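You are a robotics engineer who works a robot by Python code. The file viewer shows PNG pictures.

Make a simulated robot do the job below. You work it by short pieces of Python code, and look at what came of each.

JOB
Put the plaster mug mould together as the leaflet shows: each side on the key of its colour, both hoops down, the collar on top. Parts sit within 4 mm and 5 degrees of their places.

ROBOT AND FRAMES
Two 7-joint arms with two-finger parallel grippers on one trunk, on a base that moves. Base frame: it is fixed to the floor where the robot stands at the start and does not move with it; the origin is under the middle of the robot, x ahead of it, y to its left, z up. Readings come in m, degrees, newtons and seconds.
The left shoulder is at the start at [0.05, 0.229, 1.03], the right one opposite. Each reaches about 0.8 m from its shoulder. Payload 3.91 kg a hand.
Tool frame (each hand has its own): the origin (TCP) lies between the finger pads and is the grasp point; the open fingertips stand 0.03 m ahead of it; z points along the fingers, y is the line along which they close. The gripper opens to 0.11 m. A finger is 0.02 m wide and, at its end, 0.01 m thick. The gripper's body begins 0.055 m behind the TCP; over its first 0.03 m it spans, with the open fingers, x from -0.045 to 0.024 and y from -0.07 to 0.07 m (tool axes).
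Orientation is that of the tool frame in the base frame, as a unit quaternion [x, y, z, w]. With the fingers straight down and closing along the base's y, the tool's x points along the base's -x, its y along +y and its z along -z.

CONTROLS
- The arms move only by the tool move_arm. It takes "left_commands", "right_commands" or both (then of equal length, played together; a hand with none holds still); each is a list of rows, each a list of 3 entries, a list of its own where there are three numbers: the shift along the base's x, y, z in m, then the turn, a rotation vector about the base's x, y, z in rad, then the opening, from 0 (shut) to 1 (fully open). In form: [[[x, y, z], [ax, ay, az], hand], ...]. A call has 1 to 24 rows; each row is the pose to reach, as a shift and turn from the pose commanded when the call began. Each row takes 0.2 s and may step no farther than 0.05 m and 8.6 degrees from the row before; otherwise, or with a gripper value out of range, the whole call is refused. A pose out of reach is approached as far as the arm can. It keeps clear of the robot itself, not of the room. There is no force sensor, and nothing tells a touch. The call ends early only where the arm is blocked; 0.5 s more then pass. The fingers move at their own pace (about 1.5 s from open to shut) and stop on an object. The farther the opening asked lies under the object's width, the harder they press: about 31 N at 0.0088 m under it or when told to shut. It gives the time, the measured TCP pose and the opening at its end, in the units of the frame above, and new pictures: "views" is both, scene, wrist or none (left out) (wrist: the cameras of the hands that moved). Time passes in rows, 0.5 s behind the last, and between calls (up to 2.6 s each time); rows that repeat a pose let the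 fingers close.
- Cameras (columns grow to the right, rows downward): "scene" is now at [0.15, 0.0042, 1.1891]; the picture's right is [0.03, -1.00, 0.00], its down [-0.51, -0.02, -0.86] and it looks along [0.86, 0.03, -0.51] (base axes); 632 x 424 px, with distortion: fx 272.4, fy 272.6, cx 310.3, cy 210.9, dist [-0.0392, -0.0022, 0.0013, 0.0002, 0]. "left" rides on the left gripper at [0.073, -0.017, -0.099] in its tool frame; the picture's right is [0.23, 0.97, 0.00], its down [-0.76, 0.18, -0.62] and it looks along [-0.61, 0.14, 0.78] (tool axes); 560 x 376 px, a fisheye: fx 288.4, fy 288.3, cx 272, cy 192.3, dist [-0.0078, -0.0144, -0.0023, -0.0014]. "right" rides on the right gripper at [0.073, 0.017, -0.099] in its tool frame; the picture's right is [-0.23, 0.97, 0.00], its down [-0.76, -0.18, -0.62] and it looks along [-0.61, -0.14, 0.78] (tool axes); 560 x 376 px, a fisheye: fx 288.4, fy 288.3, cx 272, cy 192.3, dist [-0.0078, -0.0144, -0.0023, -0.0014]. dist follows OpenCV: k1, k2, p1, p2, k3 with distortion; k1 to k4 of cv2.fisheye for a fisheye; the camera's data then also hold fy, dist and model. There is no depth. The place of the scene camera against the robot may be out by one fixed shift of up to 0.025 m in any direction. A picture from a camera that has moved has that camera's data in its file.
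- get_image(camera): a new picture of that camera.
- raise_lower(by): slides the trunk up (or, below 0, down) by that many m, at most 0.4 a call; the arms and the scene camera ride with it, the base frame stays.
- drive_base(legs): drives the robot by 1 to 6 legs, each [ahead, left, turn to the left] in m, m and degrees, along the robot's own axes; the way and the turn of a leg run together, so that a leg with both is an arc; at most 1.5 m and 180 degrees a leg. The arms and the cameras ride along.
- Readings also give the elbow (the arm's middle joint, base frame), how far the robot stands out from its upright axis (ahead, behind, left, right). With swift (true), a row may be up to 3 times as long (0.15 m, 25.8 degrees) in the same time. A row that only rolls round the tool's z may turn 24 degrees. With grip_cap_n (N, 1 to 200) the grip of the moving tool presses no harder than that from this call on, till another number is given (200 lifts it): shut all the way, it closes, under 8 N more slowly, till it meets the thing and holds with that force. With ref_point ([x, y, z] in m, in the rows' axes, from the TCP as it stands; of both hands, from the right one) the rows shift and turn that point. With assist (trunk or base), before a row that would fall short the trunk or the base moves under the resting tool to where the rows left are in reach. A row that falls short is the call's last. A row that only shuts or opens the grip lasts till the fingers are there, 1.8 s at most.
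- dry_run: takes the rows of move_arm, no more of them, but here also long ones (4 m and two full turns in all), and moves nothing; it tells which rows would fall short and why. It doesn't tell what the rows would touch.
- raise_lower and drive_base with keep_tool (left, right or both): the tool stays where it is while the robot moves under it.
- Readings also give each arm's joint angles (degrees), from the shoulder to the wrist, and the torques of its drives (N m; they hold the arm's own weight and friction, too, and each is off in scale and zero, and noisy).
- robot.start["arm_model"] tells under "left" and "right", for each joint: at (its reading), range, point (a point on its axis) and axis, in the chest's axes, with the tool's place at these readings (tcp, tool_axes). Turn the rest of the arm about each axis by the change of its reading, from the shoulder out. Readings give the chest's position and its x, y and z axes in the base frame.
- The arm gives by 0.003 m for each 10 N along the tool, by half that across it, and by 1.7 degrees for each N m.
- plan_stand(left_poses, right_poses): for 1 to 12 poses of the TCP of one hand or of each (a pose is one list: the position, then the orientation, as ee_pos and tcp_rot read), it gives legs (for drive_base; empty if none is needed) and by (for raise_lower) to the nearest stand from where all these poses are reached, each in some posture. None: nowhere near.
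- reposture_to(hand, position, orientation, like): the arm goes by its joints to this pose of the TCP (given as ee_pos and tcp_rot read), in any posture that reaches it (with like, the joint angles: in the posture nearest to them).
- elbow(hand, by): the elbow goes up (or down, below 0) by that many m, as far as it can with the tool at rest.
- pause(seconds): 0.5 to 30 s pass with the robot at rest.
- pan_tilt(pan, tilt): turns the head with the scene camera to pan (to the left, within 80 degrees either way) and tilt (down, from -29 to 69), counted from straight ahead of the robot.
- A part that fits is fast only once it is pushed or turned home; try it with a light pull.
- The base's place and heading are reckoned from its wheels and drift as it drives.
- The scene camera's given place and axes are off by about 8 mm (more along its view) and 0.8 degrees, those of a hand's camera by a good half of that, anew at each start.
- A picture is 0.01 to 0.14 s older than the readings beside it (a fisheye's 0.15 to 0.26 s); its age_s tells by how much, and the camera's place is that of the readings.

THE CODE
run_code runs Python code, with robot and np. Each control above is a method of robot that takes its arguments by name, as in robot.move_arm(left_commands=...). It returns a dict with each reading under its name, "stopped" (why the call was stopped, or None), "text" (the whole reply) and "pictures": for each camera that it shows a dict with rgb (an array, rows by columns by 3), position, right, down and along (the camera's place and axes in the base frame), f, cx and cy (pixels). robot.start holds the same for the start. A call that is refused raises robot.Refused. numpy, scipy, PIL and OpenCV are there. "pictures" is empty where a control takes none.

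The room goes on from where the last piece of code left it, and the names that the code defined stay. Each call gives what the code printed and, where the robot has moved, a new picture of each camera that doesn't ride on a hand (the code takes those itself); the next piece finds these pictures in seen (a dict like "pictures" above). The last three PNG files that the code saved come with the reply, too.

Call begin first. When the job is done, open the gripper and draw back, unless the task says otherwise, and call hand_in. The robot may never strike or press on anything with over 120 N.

Request:
begin()

```text
The code runs in /workdir/runs/start0.
time_s: 0.0
left_ee_pos: [0.5275, 0.164, 1.1065]
left_tcp_rot: [-0.001, 1.0, 0.001, 0.0]
left_grip_width: 0.1099
left_joint angles: [116.8, 21.9, -85.1, 58.7, 104.7, -115.2, 41.1]
left_joint torques: [12.52, -0.21, 4.85, -2.25, 0.03, 0.06, -0.03]
left_elbow: [0.3118, 0.3268, 1.1644]
right_ee_pos: [0.3774, -0.1778, 1.1142]
right_tcp_rot: [0.0, 1.0, 0.0, -0.001]
right_grip_width: 0.11
right_joint angles: [122.6, 40.6, -80.3, 98.1, -58.4, 115.2, -113.0]
right_joint torques: [9.15, -1.33, 6.96, -2.67, 0.03, -0.04, 0.05]
right_elbow: [0.2583, -0.4169, 1.166]
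trunk travel left (down, up): [-0.25, 0.253]
robot x, y, heading: [0.0026, -0.0028, -0.0]
stands out: [0.576, 0.295, 0.391, 0.482]
chest position: [0.0005, -0.0004, 1.0311]
chest axes: [[1.0, 0.0, 0.0], [0.0, 1.0, 0.0], [0.0, 0.0, 1.0]]
head pan, tilt: [2.0, 30.5]
at 0 s; pictures: scene
```

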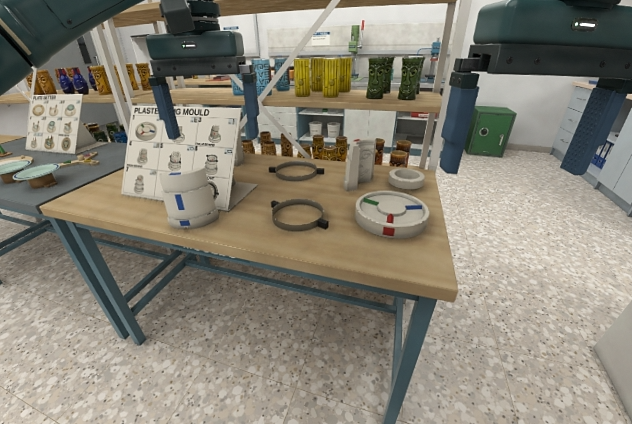

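```python
import json
from PIL import Image
print({k:(v if k not in('pictures',) else None) for k,v in robot.start.items()})
p=robot.start['pictures']['scene']
print({k:v for k,v in p.items() if k!='rgb'})
Image.fromarray(p['rgb']).resize((1896,1272),Image.LANCZOS).save('s.png')
for c in ['left','right']:
    r=robot.get_image(camera=c)
    p=r['pictures'][c]
    print({k:v for k,v in p.items() if k!='rgb'})
    Image.fromarray(p['rgb']).resize((1120,752),Image.LANCZOS).save(c+'.png')
```

```text
{'stopped': None, 'text': 'time_s: 0.0\nleft_ee_pos: [0.5275, 0.164, 1.1065]\nleft_tcp_rot: [-0.001, 1.0, 0.001, 0.0]\nleft_grip_width: 0.1099\nleft_joint angles: [116.8, 21.9, -85.1, 58.7, 104.7, -115.2, 41.1]\nleft_joint torques: [12.52, -0.21, 4.85, -2.25, 0.03, 0.06, -0.03]\nleft_elbow: [0.3118, 0.3268, 1.1644]\nright_ee_pos: [0.3774, -0.1778, 1.1142]\nright_tcp_rot: [0.0, 1.0, 0.0, -0.001]\nright_grip_width: 0.11\nright_joint angles: [122.6, 40.6, -80.3, 98.1, -58.4, 115.2, -113.0]\nright_joint torques: [9.15, -1.33, 6.96, -2.67, 0.03, -0.04, 0.05]\nright_elbow: [0.2583, -0.4169, 1.166]\ntrunk travel left (down, up): [-0.25, 0.253]\nrobot x, y, heading: [0.0026, -0.0028, -0.0]\nstands out: [0.576, 0.295, 0.391, 0.482]\nchest position: [0.0005, -0.0004, 1.0311]\nchest axes: [[1.0, 0.0, 0.0], [0.0, 1.0, 0.0], [0.0, 0.0, 1.0]]\nhead pan, tilt: [2.0, 30.5]', 'time_s': 0.0, 'left_ee_pos': [0.5275, 0.164, 1.1065], 'left_tcp_rot': [-0.001, 1.0, 0.001, 0.0], 'left_grip_width': 0.1099, 'left_joint angles': [116.8, 21.9, -85.1, 58.7, 104.7, -115.2, 41.1], 'left_joint torques': [12.52, -0.21, 4.85, -2.25, 0.03, 0.06, -0.03], 'left_elbow': [0.3118, 0.3268, 1.1644], 'right_ee_pos': [0.3774, -0.1778, 1.1142], 'right_tcp_rot': [0.0, 1.0, 0.0, -0.001], 'right_grip_width': 0.11, 'right_joint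 angles': [122.6, 40.6, -80.3, 98.1, -58.4, 115.2, -113.0], 'right_joint torques': [9.15, -1.33, 6.96, -2.67, 0.03, -0.04, 0.05], 'right_elbow': [0.2583, -0.4169, 1.166], 'trunk travel left (down, up)': [-0.25, 0.253], 'robot x, y, heading': [0.0026, -0.0028, -0.0], 'stands out': [0.576, 0.295, 0.391, 0.482], 'chest position': [0.0005, -0.0004, 1.0311], 'chest axes': [[1.0, 0.0, 0.0], [0.0, 1.0, 0.0], [0.0, 0.0, 1.0]], 'head pan, tilt': [2.0, 30.5], 'pictures': None, 'arm_model': {'left': {'at': [116.78, 21.93, -85.14, 58.66, 104.75, -115.17, 41.12], 'range': [[-66.0, 170.0], [-23.0, 147.0], [-147.0, 147.0], [2.0, 144.0], [-164.0, 164.0], [-115.0, 115.0], [-172.0, 172.0]], 'point': [[0.05, 0.1646, 0.0], [0.05, 0.229, 0.0], [0.127, 0.2637, 0.0389], [0.3126, 0.3263, 0.1344], [0.3892, 0.2852, 0.1799], [0.5282, 0.1637, 0.2666], [0.5282, 0.1637, 0.2116]], 'axis': [[0.0, -1.0, 0.0], [-0.4505, 0.0, 0.8928], [-0.8281, -0.3735, -0.4179], [0.4772, -0.0787, -0.8753], [-0.6818, 0.5952, -0.4252], [-0.6576, -0.7534, 0.0], [0.0, 0.0, 1.0]], 'slides': [False, False, False, False, False, False, False], 'tcp': [0.5282, 0.1637, 0.0766], 'tool_axes': [[-1.0, 0.0, 0.0], [0.0, 1.0, 0.0], [0.0, 0.0, -1.0]]}, 'right': {'at': [122.63, 40.57, -80.25, 98.11, -58.36, 115.16, -112.98], 'range': [[-66.0, 170.0], [-23.0, 147.0], [-147.0, 147.0], [2.0, 144.0], [-164.0, 164.0], [-115.0, 115.0], [-172.0, 172.0]], 'point': [[0.05, -0.1646, 0.0], [0.05, -0.229, 0.0], [0.1095, -0.2895, 0.0381], [0.2573, -0.4157, 0.1367], [0.3052, -0.3465, 0.187], [0.3774, -0.1765, 0.2738], [0.3774, -0.1765, 0.2188]], 'axis': [[0.0, -1.0, 0.0], [0.5391, 0.0, -0.8422], [0.6397, -0.6504, 0.4095], [-0.6241, -0.1286, 0.7707], [0.3538, 0.8329, 0.4255], [-0.9205, 0.3908, 0.0005], [-0.0004, 0.0005, -1.0]], 'slides': [False, False,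 False, False, False, False, False], 'tcp': [0.3773, -0.1764, 0.0838], 'tool_axes': [[-1.0, 0.0003, 0.0004], [0.0003, 1.0, 0.0005], [-0.0004, 0.0005, -1.0]]}}}
{'position': array([0.15  , 0.0042, 1.1891]), 'right': array([ 0.0345, -0.9994,  0.    ]), 'down': array([-0.5074, -0.0175, -0.8615]), 'along': array([ 0.861 ,  0.0297, -0.5077]), 'f': 272.4, 'cx': 310.3, 'cy': 210.9, 'fy': 272.6, 'dist': array([-0.0392, -0.0022,  0.0013,  0.0002,  0.    ]), 'model': 'radial', 'age_s': 0.101}
{'position': array([0.4557, 0.1462, 1.2046]), 'right': array([-2.262e-01,  9.741e-01, -5.000e-04]), 'down': array([0.7612, 0.177 , 0.6238]), 'along': array([ 0.6077,  0.1407, -0.7816]), 'f': 288.4, 'cx': 272.0, 'cy': 192.3, 'fy': 288.3, 'dist': array([-0.0078, -0.0144, -0.0023, -0.0014]), 'model': 'fisheye', 'age_s': 0.197}
{'position': array([ 0.3038, -0.159 ,  1.2115]), 'right': array([0.2285, 0.9736, 0.0012]), 'down': array([ 0.7614, -0.1795,  0.6229]), 'along': array([ 0.6067, -0.1414, -0.7822]), 'f': 288.4, 'cx': 272.0, 'cy': 192.3, 'fy': 288.3, 'dist': array([-0.0078, -0.0144, -0.0023, -0.0014]), 'model': 'fisheye', 'age_s': 0.217}
at 0 s; pictures: s.png, left.png, right.png
```

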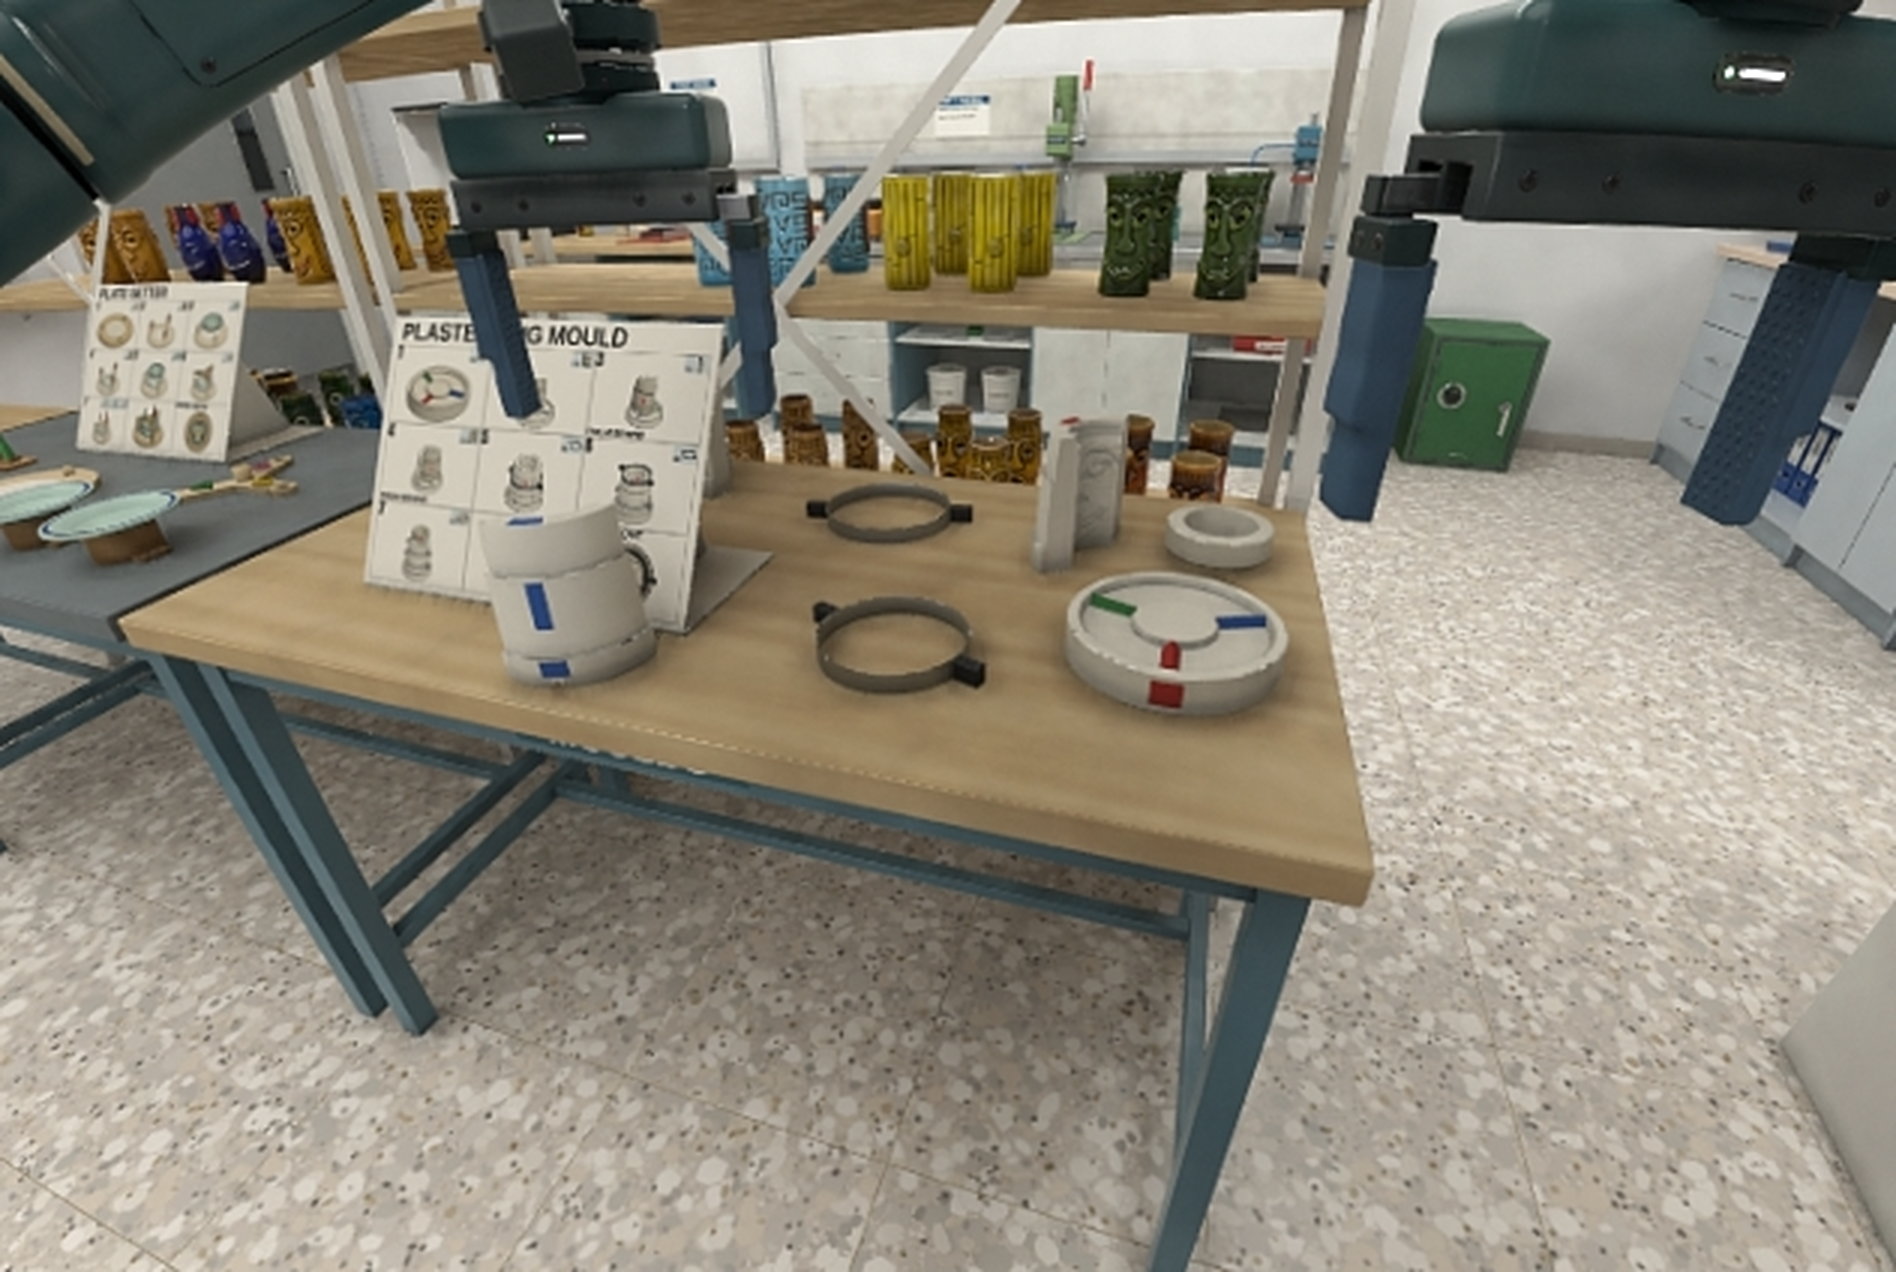

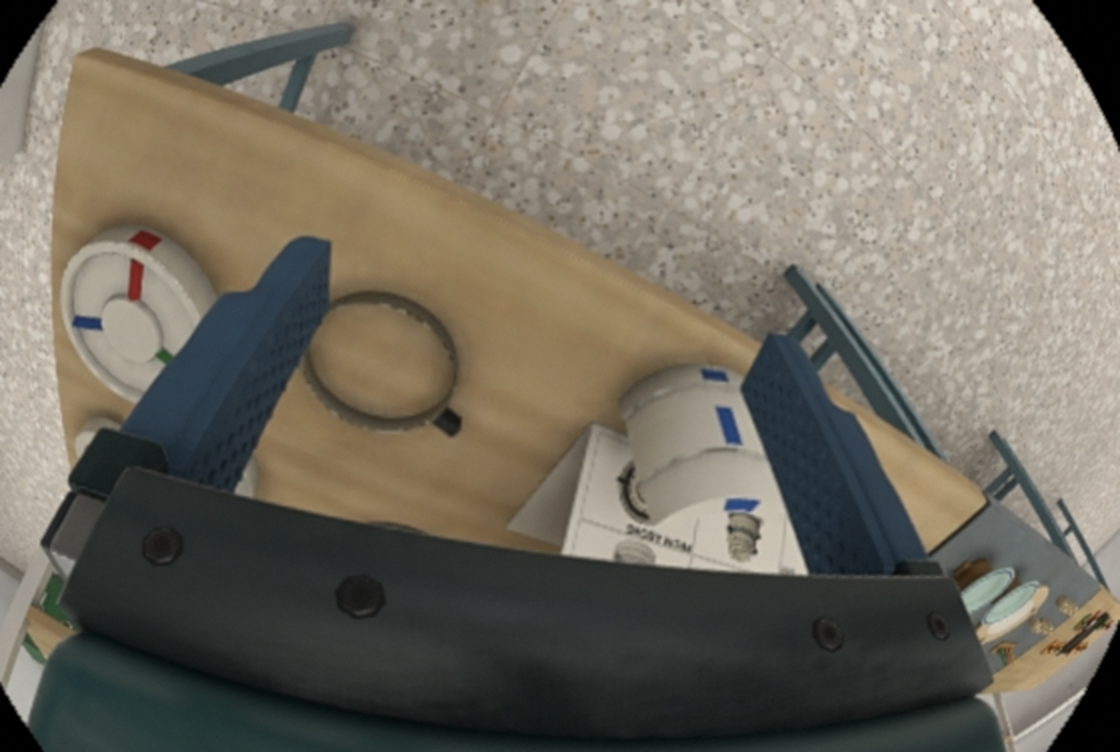

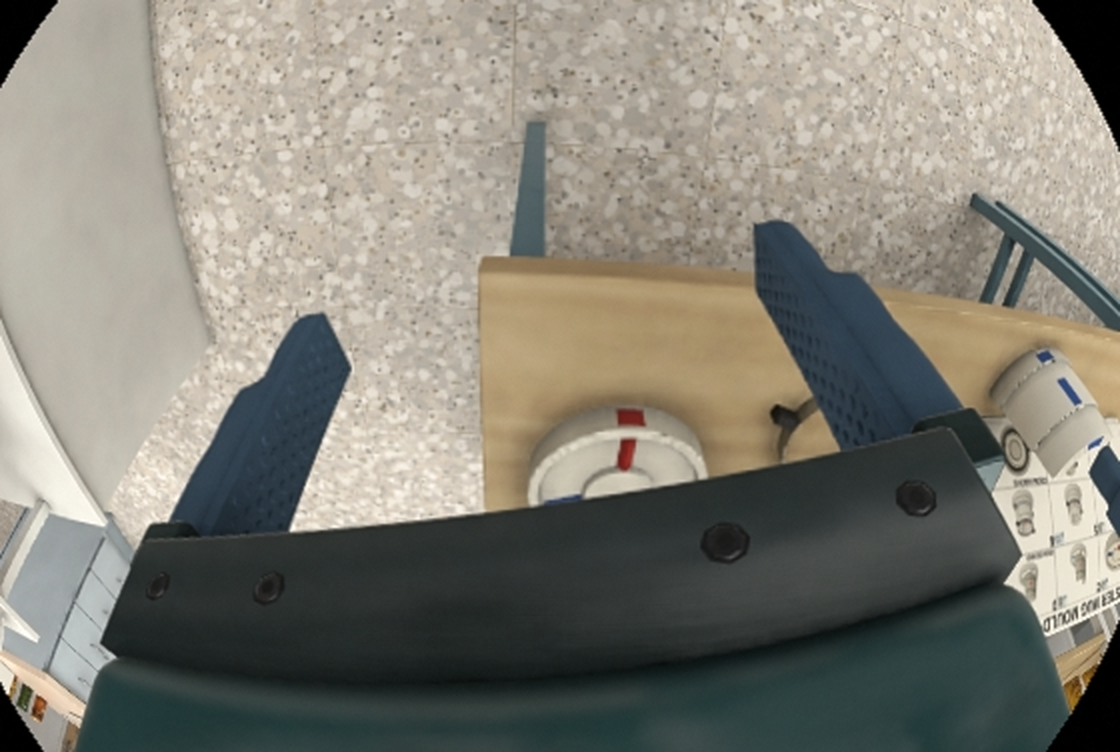

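```python
src = r'''
import numpy as np, cv2
from PIL import Image, ImageDraw
from scipy.spatial.transform import Rotation as Rot
np.set_printoptions(precision=4, suppress=True, linewidth=150)
def Kof(p): return np.array([[p['f'],0,p['cx']],[0,p.get('fy',p['f']),p['cy']],[0,0,1.]])
def Rof(p): return np.array([p['right'],p['down'],p['along']]).T
def ray(p,u,v):
    pt=np.array([[[u,v]]],float)
    if p['model']=='fisheye':
        x=(u-p['cx'])/p['f']; y=(v-p['cy'])/p['fy']; rd=np.hypot(x,y)
        k=p['dist']; th=rd
        for _ in range(30):
            f=th*(1+k[0]*th**2+k[1]*th**4+k[2]*th**6+k[3]*th**8)-rd
            d=1+3*k[0]*th**2+5*k[1]*th**4+7*k[2]*th**6+9*k[3]*th**8
            th-=f/d
        s=np.sin(th)/max(rd,1e-9)
        d=np.array([x*s,y*s,np.cos(th)])
    else:
        n=cv2.undistortPointsIter(pt,Kof(p),np.array(p['dist']),None,None,(3,50,1e-9))[0,0]
        d=np.array([n[0],n[1],1.]); d/=np.linalg.norm(d)
    d=Rof(p)@d
    return np.array(p['position']), d/np.linalg.norm(d)
def proj(p,X):
    X=np.atleast_2d(X); c=(X-p['position'])@Rof(p)
    k=p['dist']
    if p['model']=='fisheye':
        r=np.hypot(c[:,0],c[:,1]); th=np.arctan2(r,c[:,2])
        rd=th*(1+k[0]*th**2+k[1]*th**4+k[2]*th**6+k[3]*th**8)
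        s=rd/np.maximum(r,1e-9)
        return np.stack([p['cx']+p['f']*c[:,0]*s,p['cy']+p['fy']*c[:,1]*s],1)
    x=c[:,0]/c[:,2]; y=c[:,1]/c[:,2]; r2=x*x+y*y
    q=1+k[0]*r2+k[1]*r2**2+k[4]*r2**3
    xd=x*q+2*k[2]*x*y+k[3]*(r2+2*x*x); yd=y*q+k[2]*(r2+2*y*y)+2*k[3]*x*y
    return np.stack([p['cx']+p['f']*xd,p['cy']+p['fy']*yd],1)
def onz(p,u,v,z):
    o,d=ray(p,u,v); return o+d*(z-o[2])/d[2]
def tri(obs):
    A=np.zeros((3,3)); b=np.zeros(3); rs=[ray(*o) for o in obs]
    for o,d in rs:
        M=np.eye(3)-np.outer(d,d); A+=M; b+=M@o
    X=np.linalg.solve(A,b)
    return X,np.array([np.linalg.norm(np.cross(X-o,d)) for o,d in rs])
def up(p,name,s=3,box=None):
    im=Image.fromarray(p['rgb'])
    if box: im=im.crop(box)
    im=im.resize((int(im.width*s),int(im.height*s)),Image.LANCZOS); im.save(name); return im
'''
open('h.py','w').write(src); exec(src)
S0=robot.start['pictures']['scene']
L0=robot.get_image(camera='left')['pictures']['left']
R0=robot.get_image(camera='right')['pictures']['right']
def P(x,y,s): return ((x+.5)/s-.5,(y+.5)/s-.5)
print('red',tri([(S0,*P(1167,693,3)),(R0,*P(631,417,2)),(L0,*P(145,240,2))]))
print('corner',tri([(S0,*P(1371,872,3)),(R0,*P(481,270,2)),(L0,*P(78,55,2))]))
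print('blue low',tri([(S0,*P(553,668,3)),(R0,*P(1045,357,2)),(L0,*P(714,374,2))]))
print('blue top',tri([(S0,*P(525,521,3)),(R0,*P(1097,444,2)),(L0,*P(741,505,2))]))
```

```text
red (array([ 0.6785, -0.1597,  0.8163]), array([0.0097, 0.0098, 0.0047]))
corner (array([ 0.5105, -0.2553,  0.7972]), array([0.0112, 0.0114, 0.007 ]))
blue low (array([0.7093, 0.3498, 0.8173]), array([0.0072, 0.0048, 0.0064]))
blue top (array([0.7309, 0.3522, 0.9445]), array([0.0072, 0.0037, 0.0064]))
at 0 s; pictures: none, as the robot has not moved
```

```python
for n,(u,v,z) in dict(lbl=(365,582,.8),lbr=(685,632,.8),lback=(772,552,.8),tFL=(122,622,.8),tFR=(1371,868,.8),tBR=(1305,512,.8),tBL=(750,460,.8),base=(1175,618,.83),hoopN=(893,635,.815),hoopF=(888,505,.815),collar=(1220,522,.825),red=(1055,570,.8),blue=(570,682,.8),green=(715,495,.8),leg=(430,1033,0),leg2=(560,795,.2),bar=(1185,925,.2)).items():
    print(n,onz(S0,*P(u,v,3),z))
src2=r'''
ST={}
CMD={}
def upd(r):
    for k,v in r.items():
        if k not in('pictures','text'): ST[k]=v
    return r
def meas(h): return np.array(ST[h+'_ee_pos']),Rot.from_quat(ST[h+'_tcp_rot'])
def sync(h=None):
    for k in ([h] if h else ['left','right']): CMD[k]=meas(k)
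GR={'left':1.0,'right':1.0}
def rows_to(h,pos,rot,g,step=0.04,ang=7.5,start=None):
    p0,r0=start or CMD[h]
    dp=np.array(pos)-p0; rv=(rot*r0.inv()).as_rotvec()
    n=max(1,int(np.ceil(max(np.linalg.norm(dp)/step,np.degrees(np.linalg.norm(rv))/ang)-1e-9)))
    return [(p0+dp*i/n,Rot.from_rotvec(rv*i/n)*r0,g) for i in range(1,n+1)]
def play(h,poses,views=None,**kw):
    r=None
    while poses:
        ch,poses=poses[:24],poses[24:]
        p0,r0=CMD[h]
        rows=[[list(map(float,p-p0)),list(map(float,(q*r0.inv()).as_rotvec())),float(g)] for p,q,g in ch]
        a={h+'_commands':rows}; a.update(kw)
        if views and not poses: a['views']=views
        r=upd(robot.move_arm(**a)); GR[h]=ch[-1][2]
        CMD[h]=(ch[-1][0],ch[-1][1])
        if r['stopped']:
            print('STOPPED',r['stopped']); print(r['text'][:900]); sync(h); return r
    return r
def go(h,pos=None,rot=None,g=None,step=0.04,ang=7.5,views=None,hold=0,quiet=False,**kw):
    pos=CMD[h][0] if pos is None else np.array(pos,float); rot=CMD[h][1] if rot is None else rot
    g=GR[h] if g is None else g
    ps=rows_to(h,pos,rot,g,step,ang); ps+= [ps[-1]]*hold
    r=play(h,ps,views,**kw)
    p,q=meas(h)
    if not quiet: print(h,'at',p,'err mm',(p-pos)*1000,'rot err',np.degrees((q*rot.inv()).as_rotvec()).round(2),'w',ST[h+'_grip_width'],'t',ST['time_s'])
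    return r
def dry(h,pos,rot,g=None):
    p0,r0=CMD[h]
    r=robot.dry_run(**{h+'_commands':[[list(map(float,np.array(pos)-p0)),list(map(float,(rot*r0.inv()).as_rotvec())),GR[h]]]})
    print(r['text']); return r
DOWN=Rot.from_quat([0,1,0,0])
def RZ(a): return Rot.from_euler('z',a,degrees=True)
def RY(a): return Rot.from_euler('y',a,degrees=True)
def RX(a): return Rot.from_euler('x',a,degrees=True)
def down(yaw=0,pitch=0): return RZ(yaw)*RY(-pitch)*DOWN
def snap(c):
    return robot.get_image(camera=c)['pictures'][c]
def show():
    for k in ['time_s','left_ee_pos','left_tcp_rot','left_grip_width','left_joint angles','left_elbow','right_ee_pos','right_tcp_rot','right_grip_width','right_joint angles','right_elbow','robot x, y, heading','stands out','chest position','trunk travel left (down, up)','head pan, tilt']: print(k,ST.get(k))
'''
open('h2.py','w').write(src2); exec(src2)
upd(robot.start); sync()
dry('left',[0.62,0.33,1.10],down(0,55))
```

```text
lbl [0.8995 0.6411 0.8   ]
lbr [0.8052 0.2602 0.8   ]
lback [0.9857 0.2142 0.8   ]
tFL [0.8072 0.846  0.8   ]
tFR [ 0.5262 -0.2629  0.8   ]
tBR [ 1.1313 -0.4367  0.8   ]
tBL [1.3055 0.3129 0.8   ]
base [ 0.7944 -0.192   0.83  ]
hoopN [0.7809 0.061  0.815 ]
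hoopF [1.0947 0.0909 0.815 ]
collar [ 1.0323 -0.2973  0.825 ]
red [ 0.9501 -0.1015  0.8   ]
blue [0.7179 0.3349 0.8   ]
green [1.1619 0.3268 0.8   ]
leg [0.8919 0.8288 0.    ]
leg2 [1.2342 0.7115 0.2   ]
bar [ 0.9853 -0.3452  0.2   ]
every row is in reach
at 0 s; pictures: scene
```

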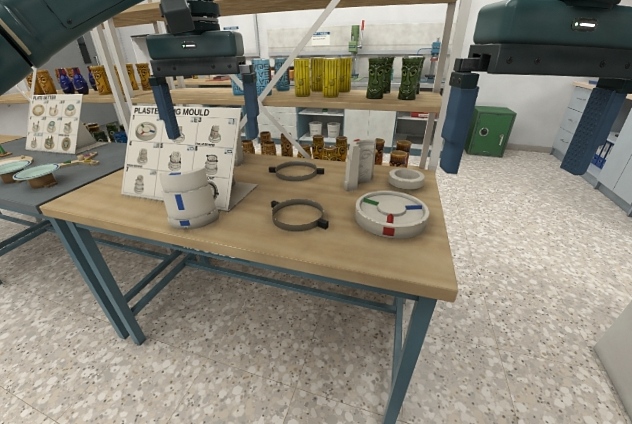

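```python
dry('left',[0.72,0.43,1.10],down(-14,50))
r=go('left',[0.72,0.43,1.10],down(-14,50))
L1=snap('left'); im=up(L1,'left.png',3); im.rotate(180).save('left.png'); show()
```

```text
every row is in reach
left at [0.7215 0.4287 1.0984] err mm [ 1.5 -1.3 -1.6] rot err [-0.04 -0.08 -0.34] w 0.1099 t 2.6
time_s 2.6
left_ee_pos [0.7215, 0.4287, 1.0984]
left_tcp_rot [0.113, 0.899, -0.053, 0.42]
left_grip_width 0.1099
left_joint angles [108.8, 26.1, -74.1, 7.1, 96.1, -67.9, -35.6]
left_elbow [0.3205, 0.3471, 1.1291]
right_ee_pos [0.3773, -0.1779, 1.1142]
right_tcp_rot [0.0, 1.0, 0.0, -0.001]
right_grip_width 0.11
right_joint angles [122.7, 40.5, -80.2, 98.0, -58.3, 115.3, -113.0]
right_elbow [0.2575, -0.4136, 1.1657]
robot x, y, heading [0.0026, -0.0028, -0.0]
stands out [0.766, 0.295, 0.517, 0.481]
chest position [-0.0004, 0.001, 1.0298]
trunk travel left (down, up) [-0.25, 0.253]
head pan, tilt [2.0, 30.5]
at 3 s; pictures: scene, left.png
```

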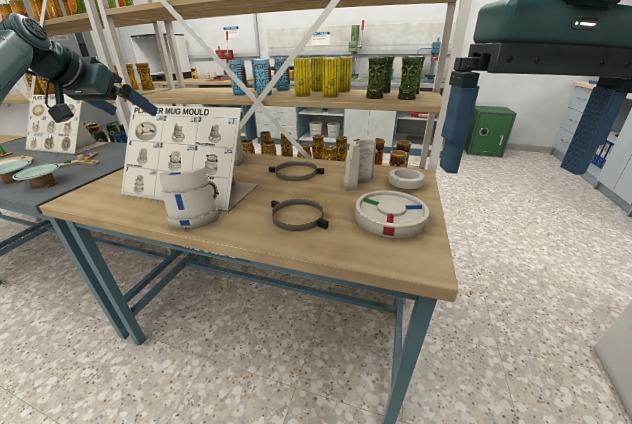

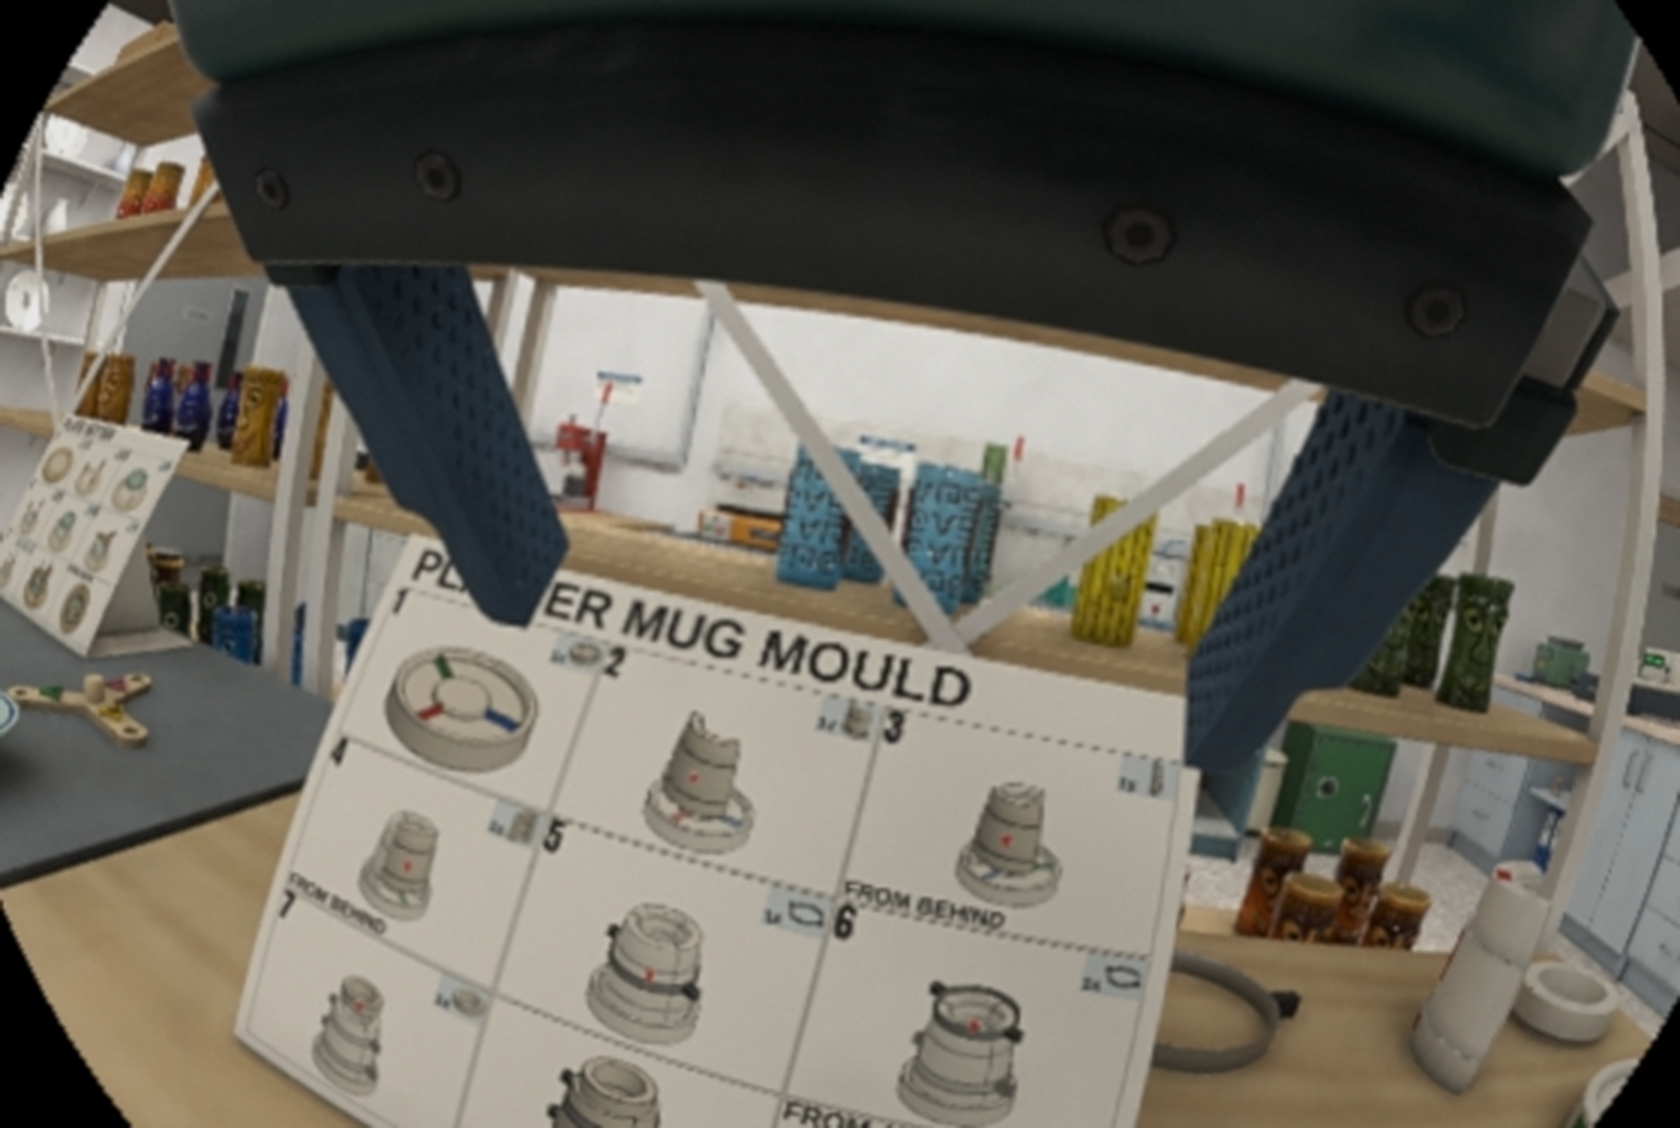

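```python
r=go('left',[0.50,0.30,1.12],down(-14,30))
r=upd(robot.pan_tilt(pan=0,tilt=69)); p=r['pictures']['scene']; up(p,'s.png',2); print({k:v for k,v in p.items() if k!='rgb'})
Sd=p
```

```text
left at [0.4995 0.2998 1.1193] err mm [-0.5 -0.2 -0.7] rot err [ 0.15 -0.05 -0.35] w 0.1099 t 4.9
{'position': array([ 0.0982, -0.    ,  1.1236]), 'right': array([ 0., -1.,  0.]), 'down': array([-0.9314,  0.    , -0.3641]), 'along': array([ 0.3641,  0.    , -0.9314]), 'f': 272.4, 'cx': 310.3, 'cy': 210.9, 'fy': 272.6, 'dist': array([-0.0392, -0.0022,  0.0013,  0.0002,  0.    ]), 'model': 'radial', 'age_s': 0.101}
at 6 s; pictures: scene, s.png
```

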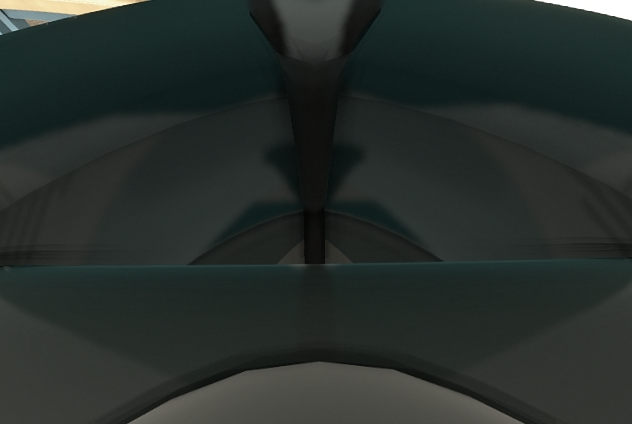

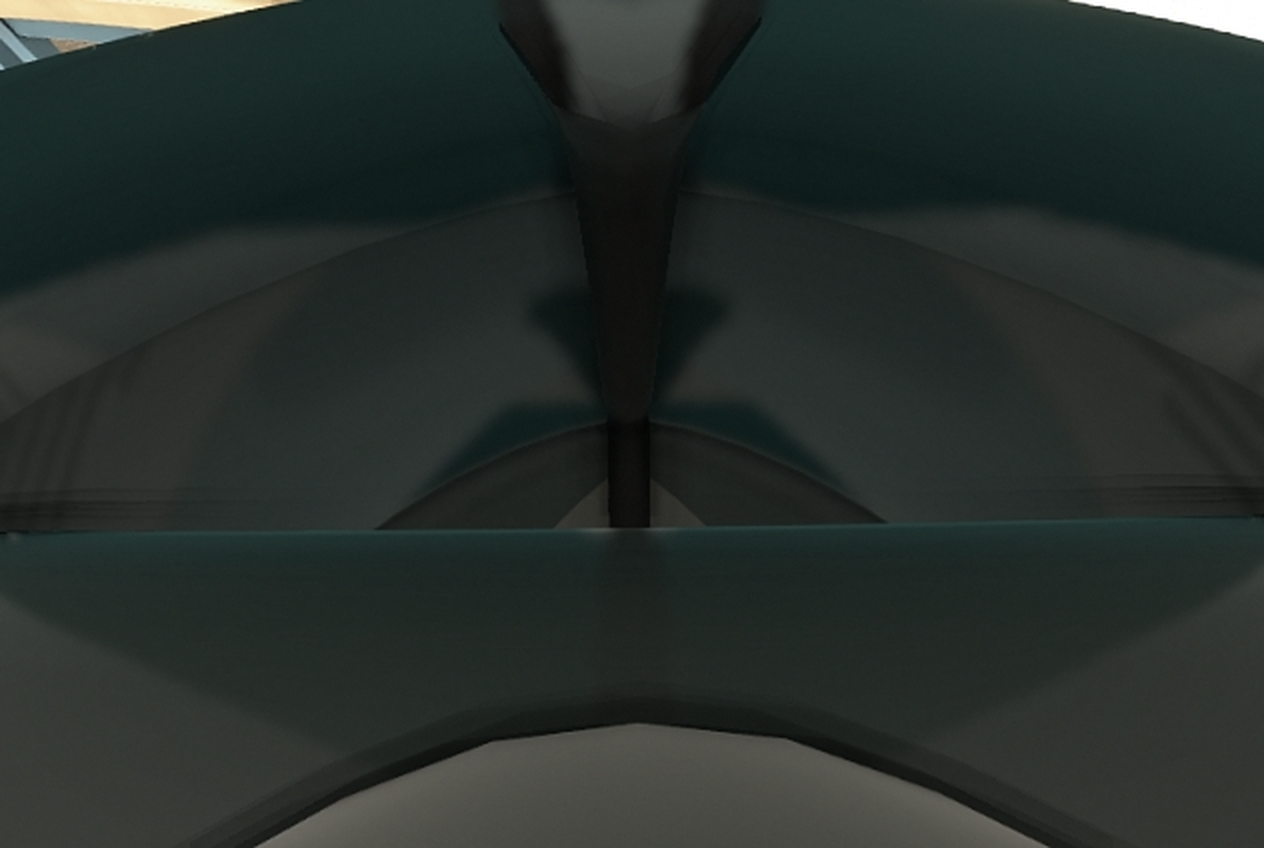

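```python
r=upd(robot.pan_tilt(pan=0,tilt=35))
r=go('left',[0.42,0.28,1.02],down(-14,0))
show()
dry('left',[0.42,0.28,1.02],down(-14,-35))
dry('left',[0.42,0.28,1.02],down(-110,0))
dry('left',[0.42,0.28,1.02],down(40,-30))
```

```text
left at [0.4217 0.2802 1.0194] err mm [ 1.7  0.2 -0.6] rot err [ 0.1  -0.13 -0.14] w 0.1099 t 8.9
time_s 8.9
left_ee_pos [0.4217, 0.2802, 1.0194]
left_tcp_rot [0.123, 0.992, 0.001, 0.001]
left_grip_width 0.1099
left_joint angles [113.9, 56.8, -87.3, 101.9, 108.1, -109.2, 34.3]
left_elbow [0.2196, 0.4782, 1.1051]
right_ee_pos [0.3774, -0.1779, 1.1143]
right_tcp_rot [0.0, 1.0, 0.0, -0.001]
right_grip_width 0.11
right_joint angles [122.7, 40.5, -80.2, 97.9, -58.3, 115.3, -113.0]
right_elbow [0.2578, -0.4136, 1.1662]
robot x, y, heading [0.0026, -0.0028, -0.0]
stands out [0.469, 0.295, 0.541, 0.481]
chest position [0.0003, -0.0006, 1.0286]
trunk travel left (down, up) [-0.25, 0.253]
head pan, tilt [0.0, 35.0]
every row is in reach
every row is in reach
every row is in reach
at 9 s; pictures: scene
```

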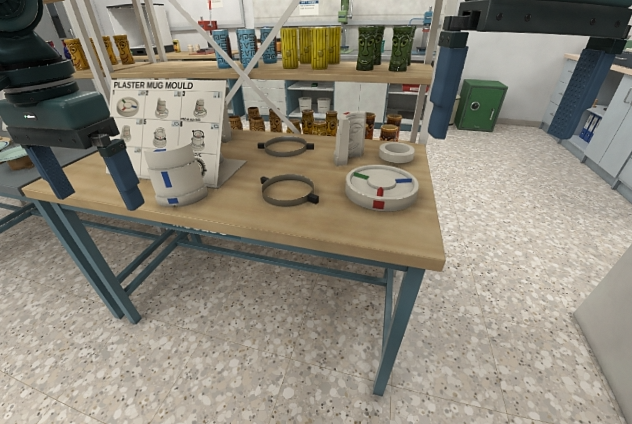

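```python
r=go('left',[0.40,0.28,1.0],down(-125,0))
Lb=snap('left'); im=up(Lb,'left.png',2.5)
d=ImageDraw.Draw(im)
for z,c in((0.0,'red'),(0.8,'yellow')):
  for x in np.arange(0,0.41,0.1):
    q=proj(Lb,np.array([[x,y,z] for y in np.arange(-.3,.31,.05)]))*2.5
    d.line([tuple(a) for a in q],fill=c); d.text(tuple(q[0]),'%.1f'%x,fill=c)
im.rotate(180).save('left.png'); show()
```

```text
left at [0.3997 0.2798 1.0006] err mm [-0.3 -0.2  0.6] rot err [ 0.    0.   -0.49] w 0.1099 t 12.4
time_s 12.4
left_ee_pos [0.3997, 0.2798, 1.0006]
left_tcp_rot [0.889, 0.458, 0.0, 0.0]
left_grip_width 0.1099
left_joint angles [107.1, 60.1, -80.4, 108.3, 106.5, -110.2, -73.5]
left_elbow [0.2147, 0.4903, 1.0816]
right_ee_pos [0.3774, -0.1778, 1.1143]
right_tcp_rot [0.0, 1.0, 0.0, -0.001]
right_grip_width 0.11
right_joint angles [122.8, 40.4, -80.2, 97.8, -58.3, 115.4, -113.0]
right_elbow [0.2578, -0.4136, 1.1662]
robot x, y, heading [0.0026, -0.0028, -0.0]
stands out [0.464, 0.295, 0.554, 0.481]
chest position [0.0004, 0.0007, 1.0275]
trunk travel left (down, up) [-0.25, 0.253]
head pan, tilt [0.0, 35.0]
at 12 s; pictures: scene, left.png
```

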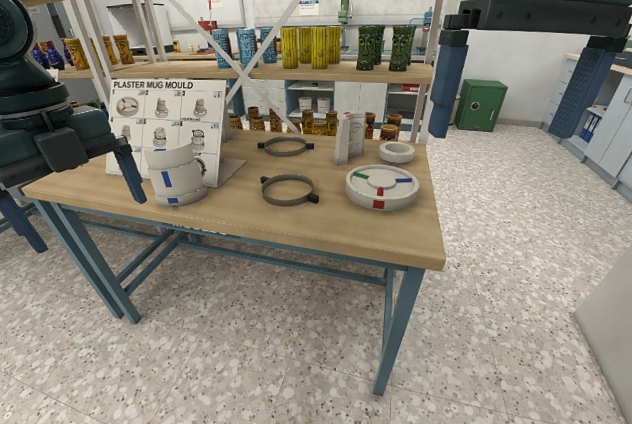

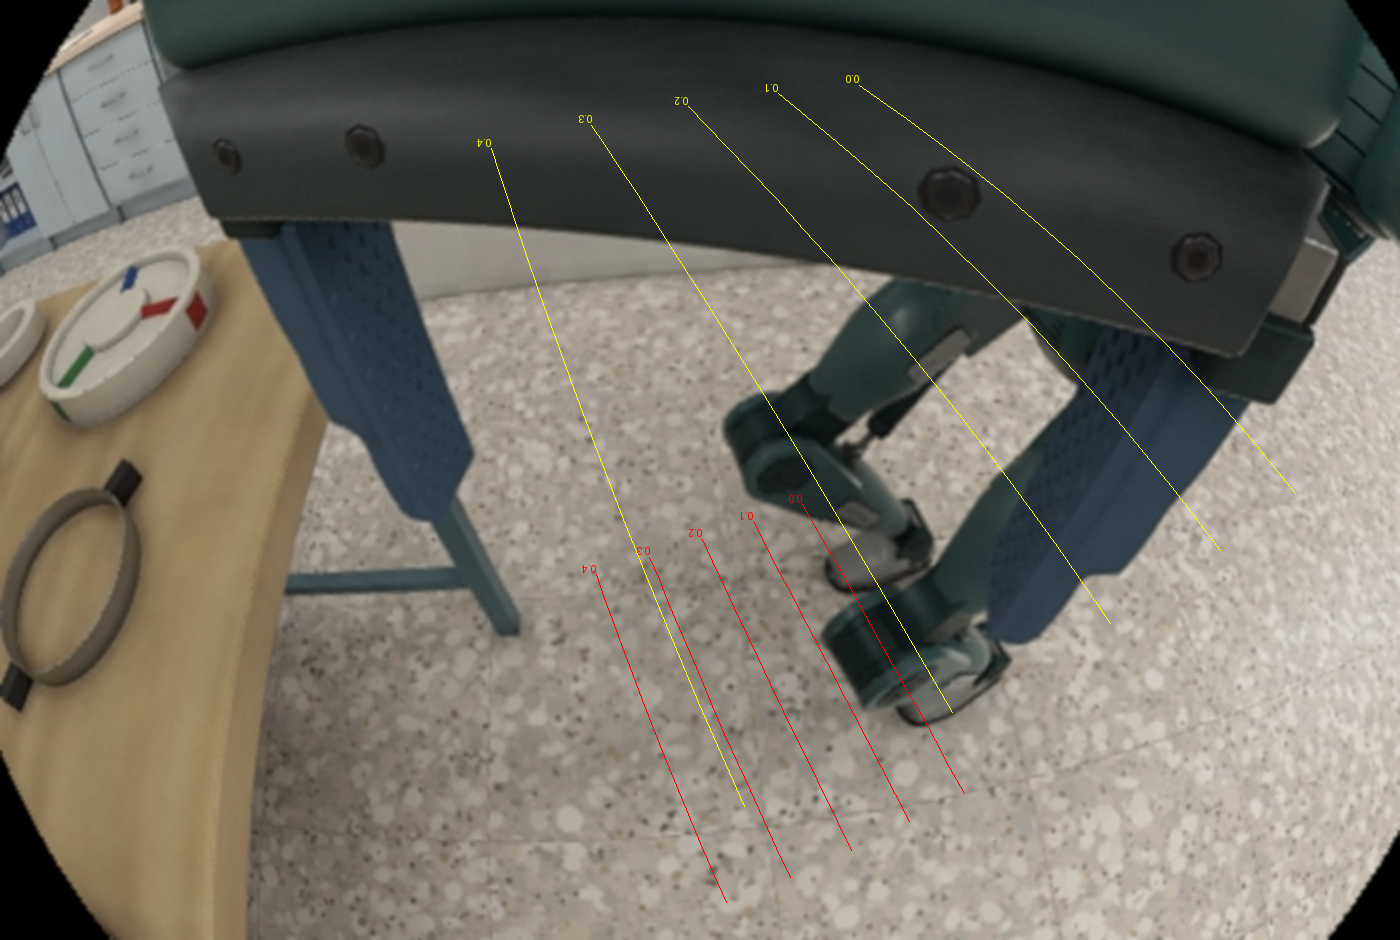

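```python
r=go('left',[0.33,0.28,0.98],down(-110,30))
Lb=snap('left'); im=up(Lb,'left.png',2.5)
d=ImageDraw.Draw(im)
for z,c in((0.8,'yellow'),):
  for x in np.arange(0,0.31,0.05):
    q=proj(Lb,np.array([[x,y,z] for y in np.arange(-.2,.21,.05)]))*2.5
    d.line([tuple(a) for a in q],fill=c); d.text(tuple(q[0]),'%.2f'%x,fill=c)
for x in np.arange(0,0.31,0.05):
    q=proj(Lb,np.array([[x,0,z] for z in np.arange(.4,1.01,.05)]))*2.5
    d.line([tuple(a) for a in q],fill='red')
im.rotate(180).save('left.png'); show()
```

```text
left at [0.3324 0.2795 0.9807] err mm [ 2.4 -0.5  0.7] rot err [-0.15  0.   -0.24] w 0.1099 t 13.8
time_s 13.8
left_ee_pos [0.3324, 0.2795, 0.9807]
left_tcp_rot [0.792, 0.552, -0.213, 0.149]
left_grip_width 0.1099
left_joint angles [98.8, 78.5, -77.0, 114.8, 129.7, -97.4, -65.1]
left_elbow [0.1291, 0.5259, 1.0439]
right_ee_pos [0.3775, -0.178, 1.1142]
right_tcp_rot [0.0, 1.0, 0.001, -0.001]
right_grip_width 0.11
right_joint angles [122.8, 40.4, -80.2, 97.8, -58.2, 115.4, -113.0]
right_elbow [0.2578, -0.4136, 1.1662]
robot x, y, heading [0.0026, -0.0028, -0.0]
stands out [0.422, 0.295, 0.592, 0.481]
chest position [0.0005, 0.0006, 1.0275]
trunk travel left (down, up) [-0.25, 0.253]
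head pan, tilt [0.0, 35.0]
at 14 s; pictures: scene, left.png
```

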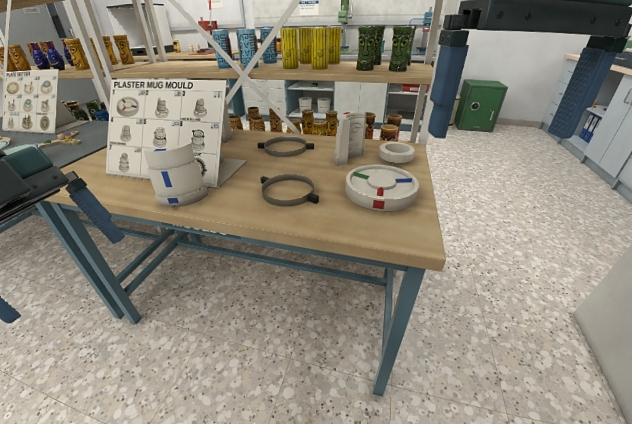

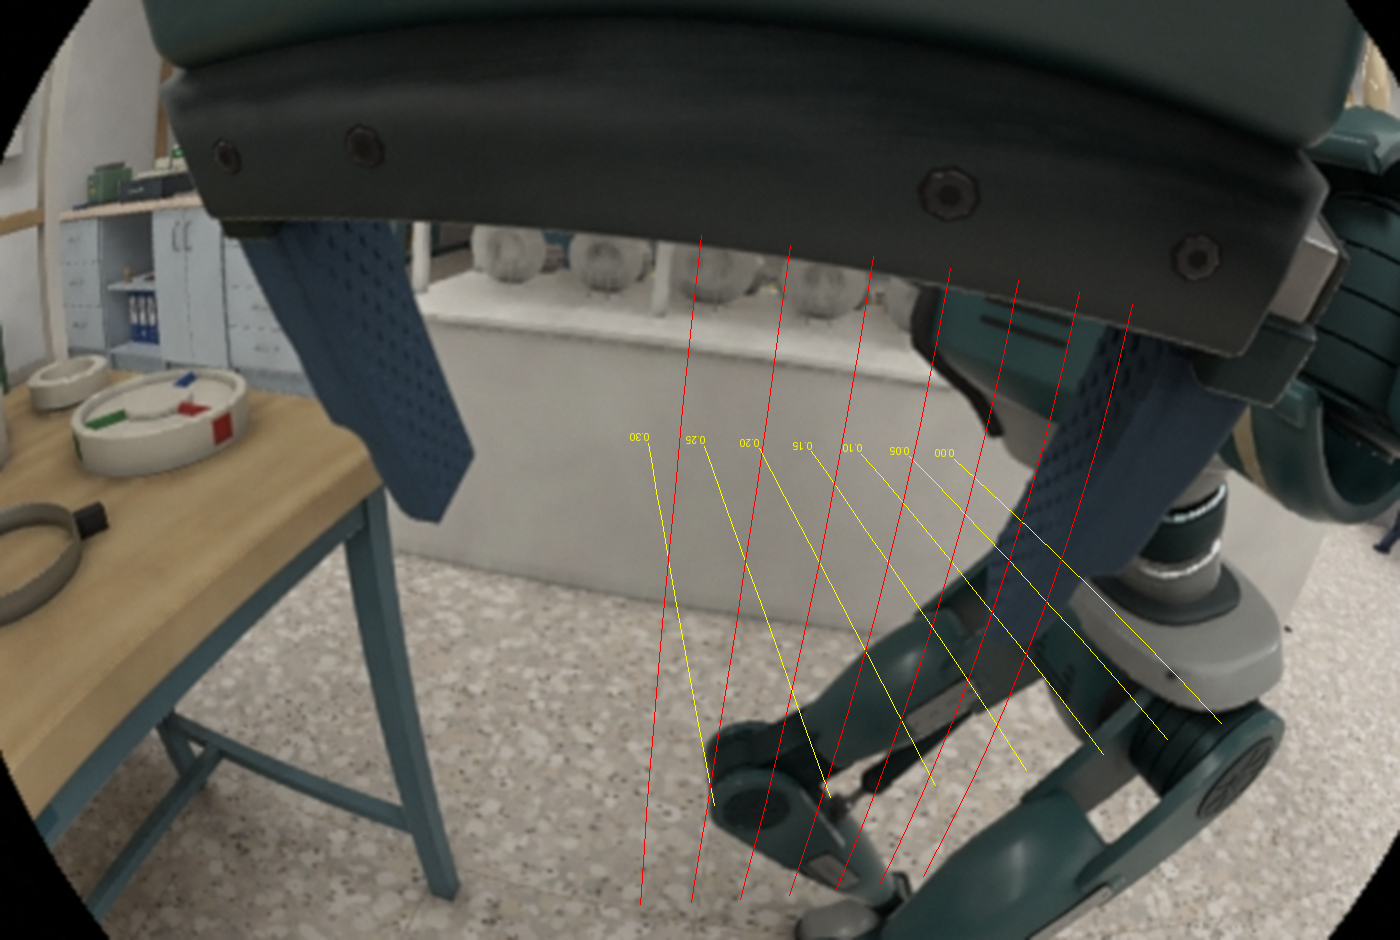

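```python
r=go('left',[0.36,0.28,1.06],down(-10,20))
r=go('left',[0.36,0.26,1.13],down(0,20))
TH=-14.2
def T(n,u,z=0): return RZ(TH).apply([n,u,z])
def Ti(X): return RZ(-TH).apply(X)
def drive_to(n,u,hd=TH,**kw):
    x,y,h=ST['robot x, y, heading']; t=T(n,u)
    d=RZ(-h).apply(t-np.array([x,y,0]))
    legs=[]
    if abs(hd-h)>1.0:
        legs=[[0,0,hd-h]]; d=RZ(-hd).apply(t-np.array([x,y,0]))
    legs.append([float(d[0]),float(d[1]),0])
    r=upd(robot.drive_base(legs=legs,**kw)); sync()
    x,y,h=ST['robot x, y, heading']; print('drove',legs,r['stopped'],'now n,u',Ti([x,y,0])[:2],h)
    return r
r=drive_to(0.30,0.35); show()
S1=r['pictures']['scene']; up(S1,'s.png',3)
```

```text
left at [0.3618 0.2788 1.0591] err mm [ 1.8 -1.2 -0.9] rot err [ 0.1  -0.12  0.12] w 0.1099 t 17.0
left at [0.3595 0.2601 1.1297] err mm [-0.5  0.1 -0.3] rot err [ 0.13  0.19 -0.09] w 0.1099 t 17.8
drove [[0, 0, -14.2], [0.296792581409812, 0.35207664777642145, 0]] None now n,u [0.2926 0.3512] -14.3
time_s 22.4
left_ee_pos [0.785, 0.4333, 1.1306]
left_tcp_rot [0.123, 0.977, -0.021, 0.172]
left_grip_width 0.1099
left_joint angles [128.7, 59.3, -78.0, 112.6, 110.9, -111.6, 58.2]
left_elbow [0.6703, 0.6941, 1.1403]
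right_ee_pos [0.6955, 0.0055, 1.1137]
right_tcp_rot [0.123, 0.992, 0.0, 0.001]
right_grip_width 0.11
right_joint angles [122.6, 40.6, -80.3, 98.2, -58.4, 115.1, -113.0]
right_elbow [0.5176, -0.1958, 1.1692]
robot x, y, heading [0.3698, 0.2687, -14.3]
stands out [0.422, 0.295, 0.551, 0.482]
chest position [0.3712, 0.2692, 1.0317]
trunk travel left (down, up) [-0.25, 0.253]
head pan, tilt [0.0, 35.0]
at 22 s; pictures: scene, s.png
```

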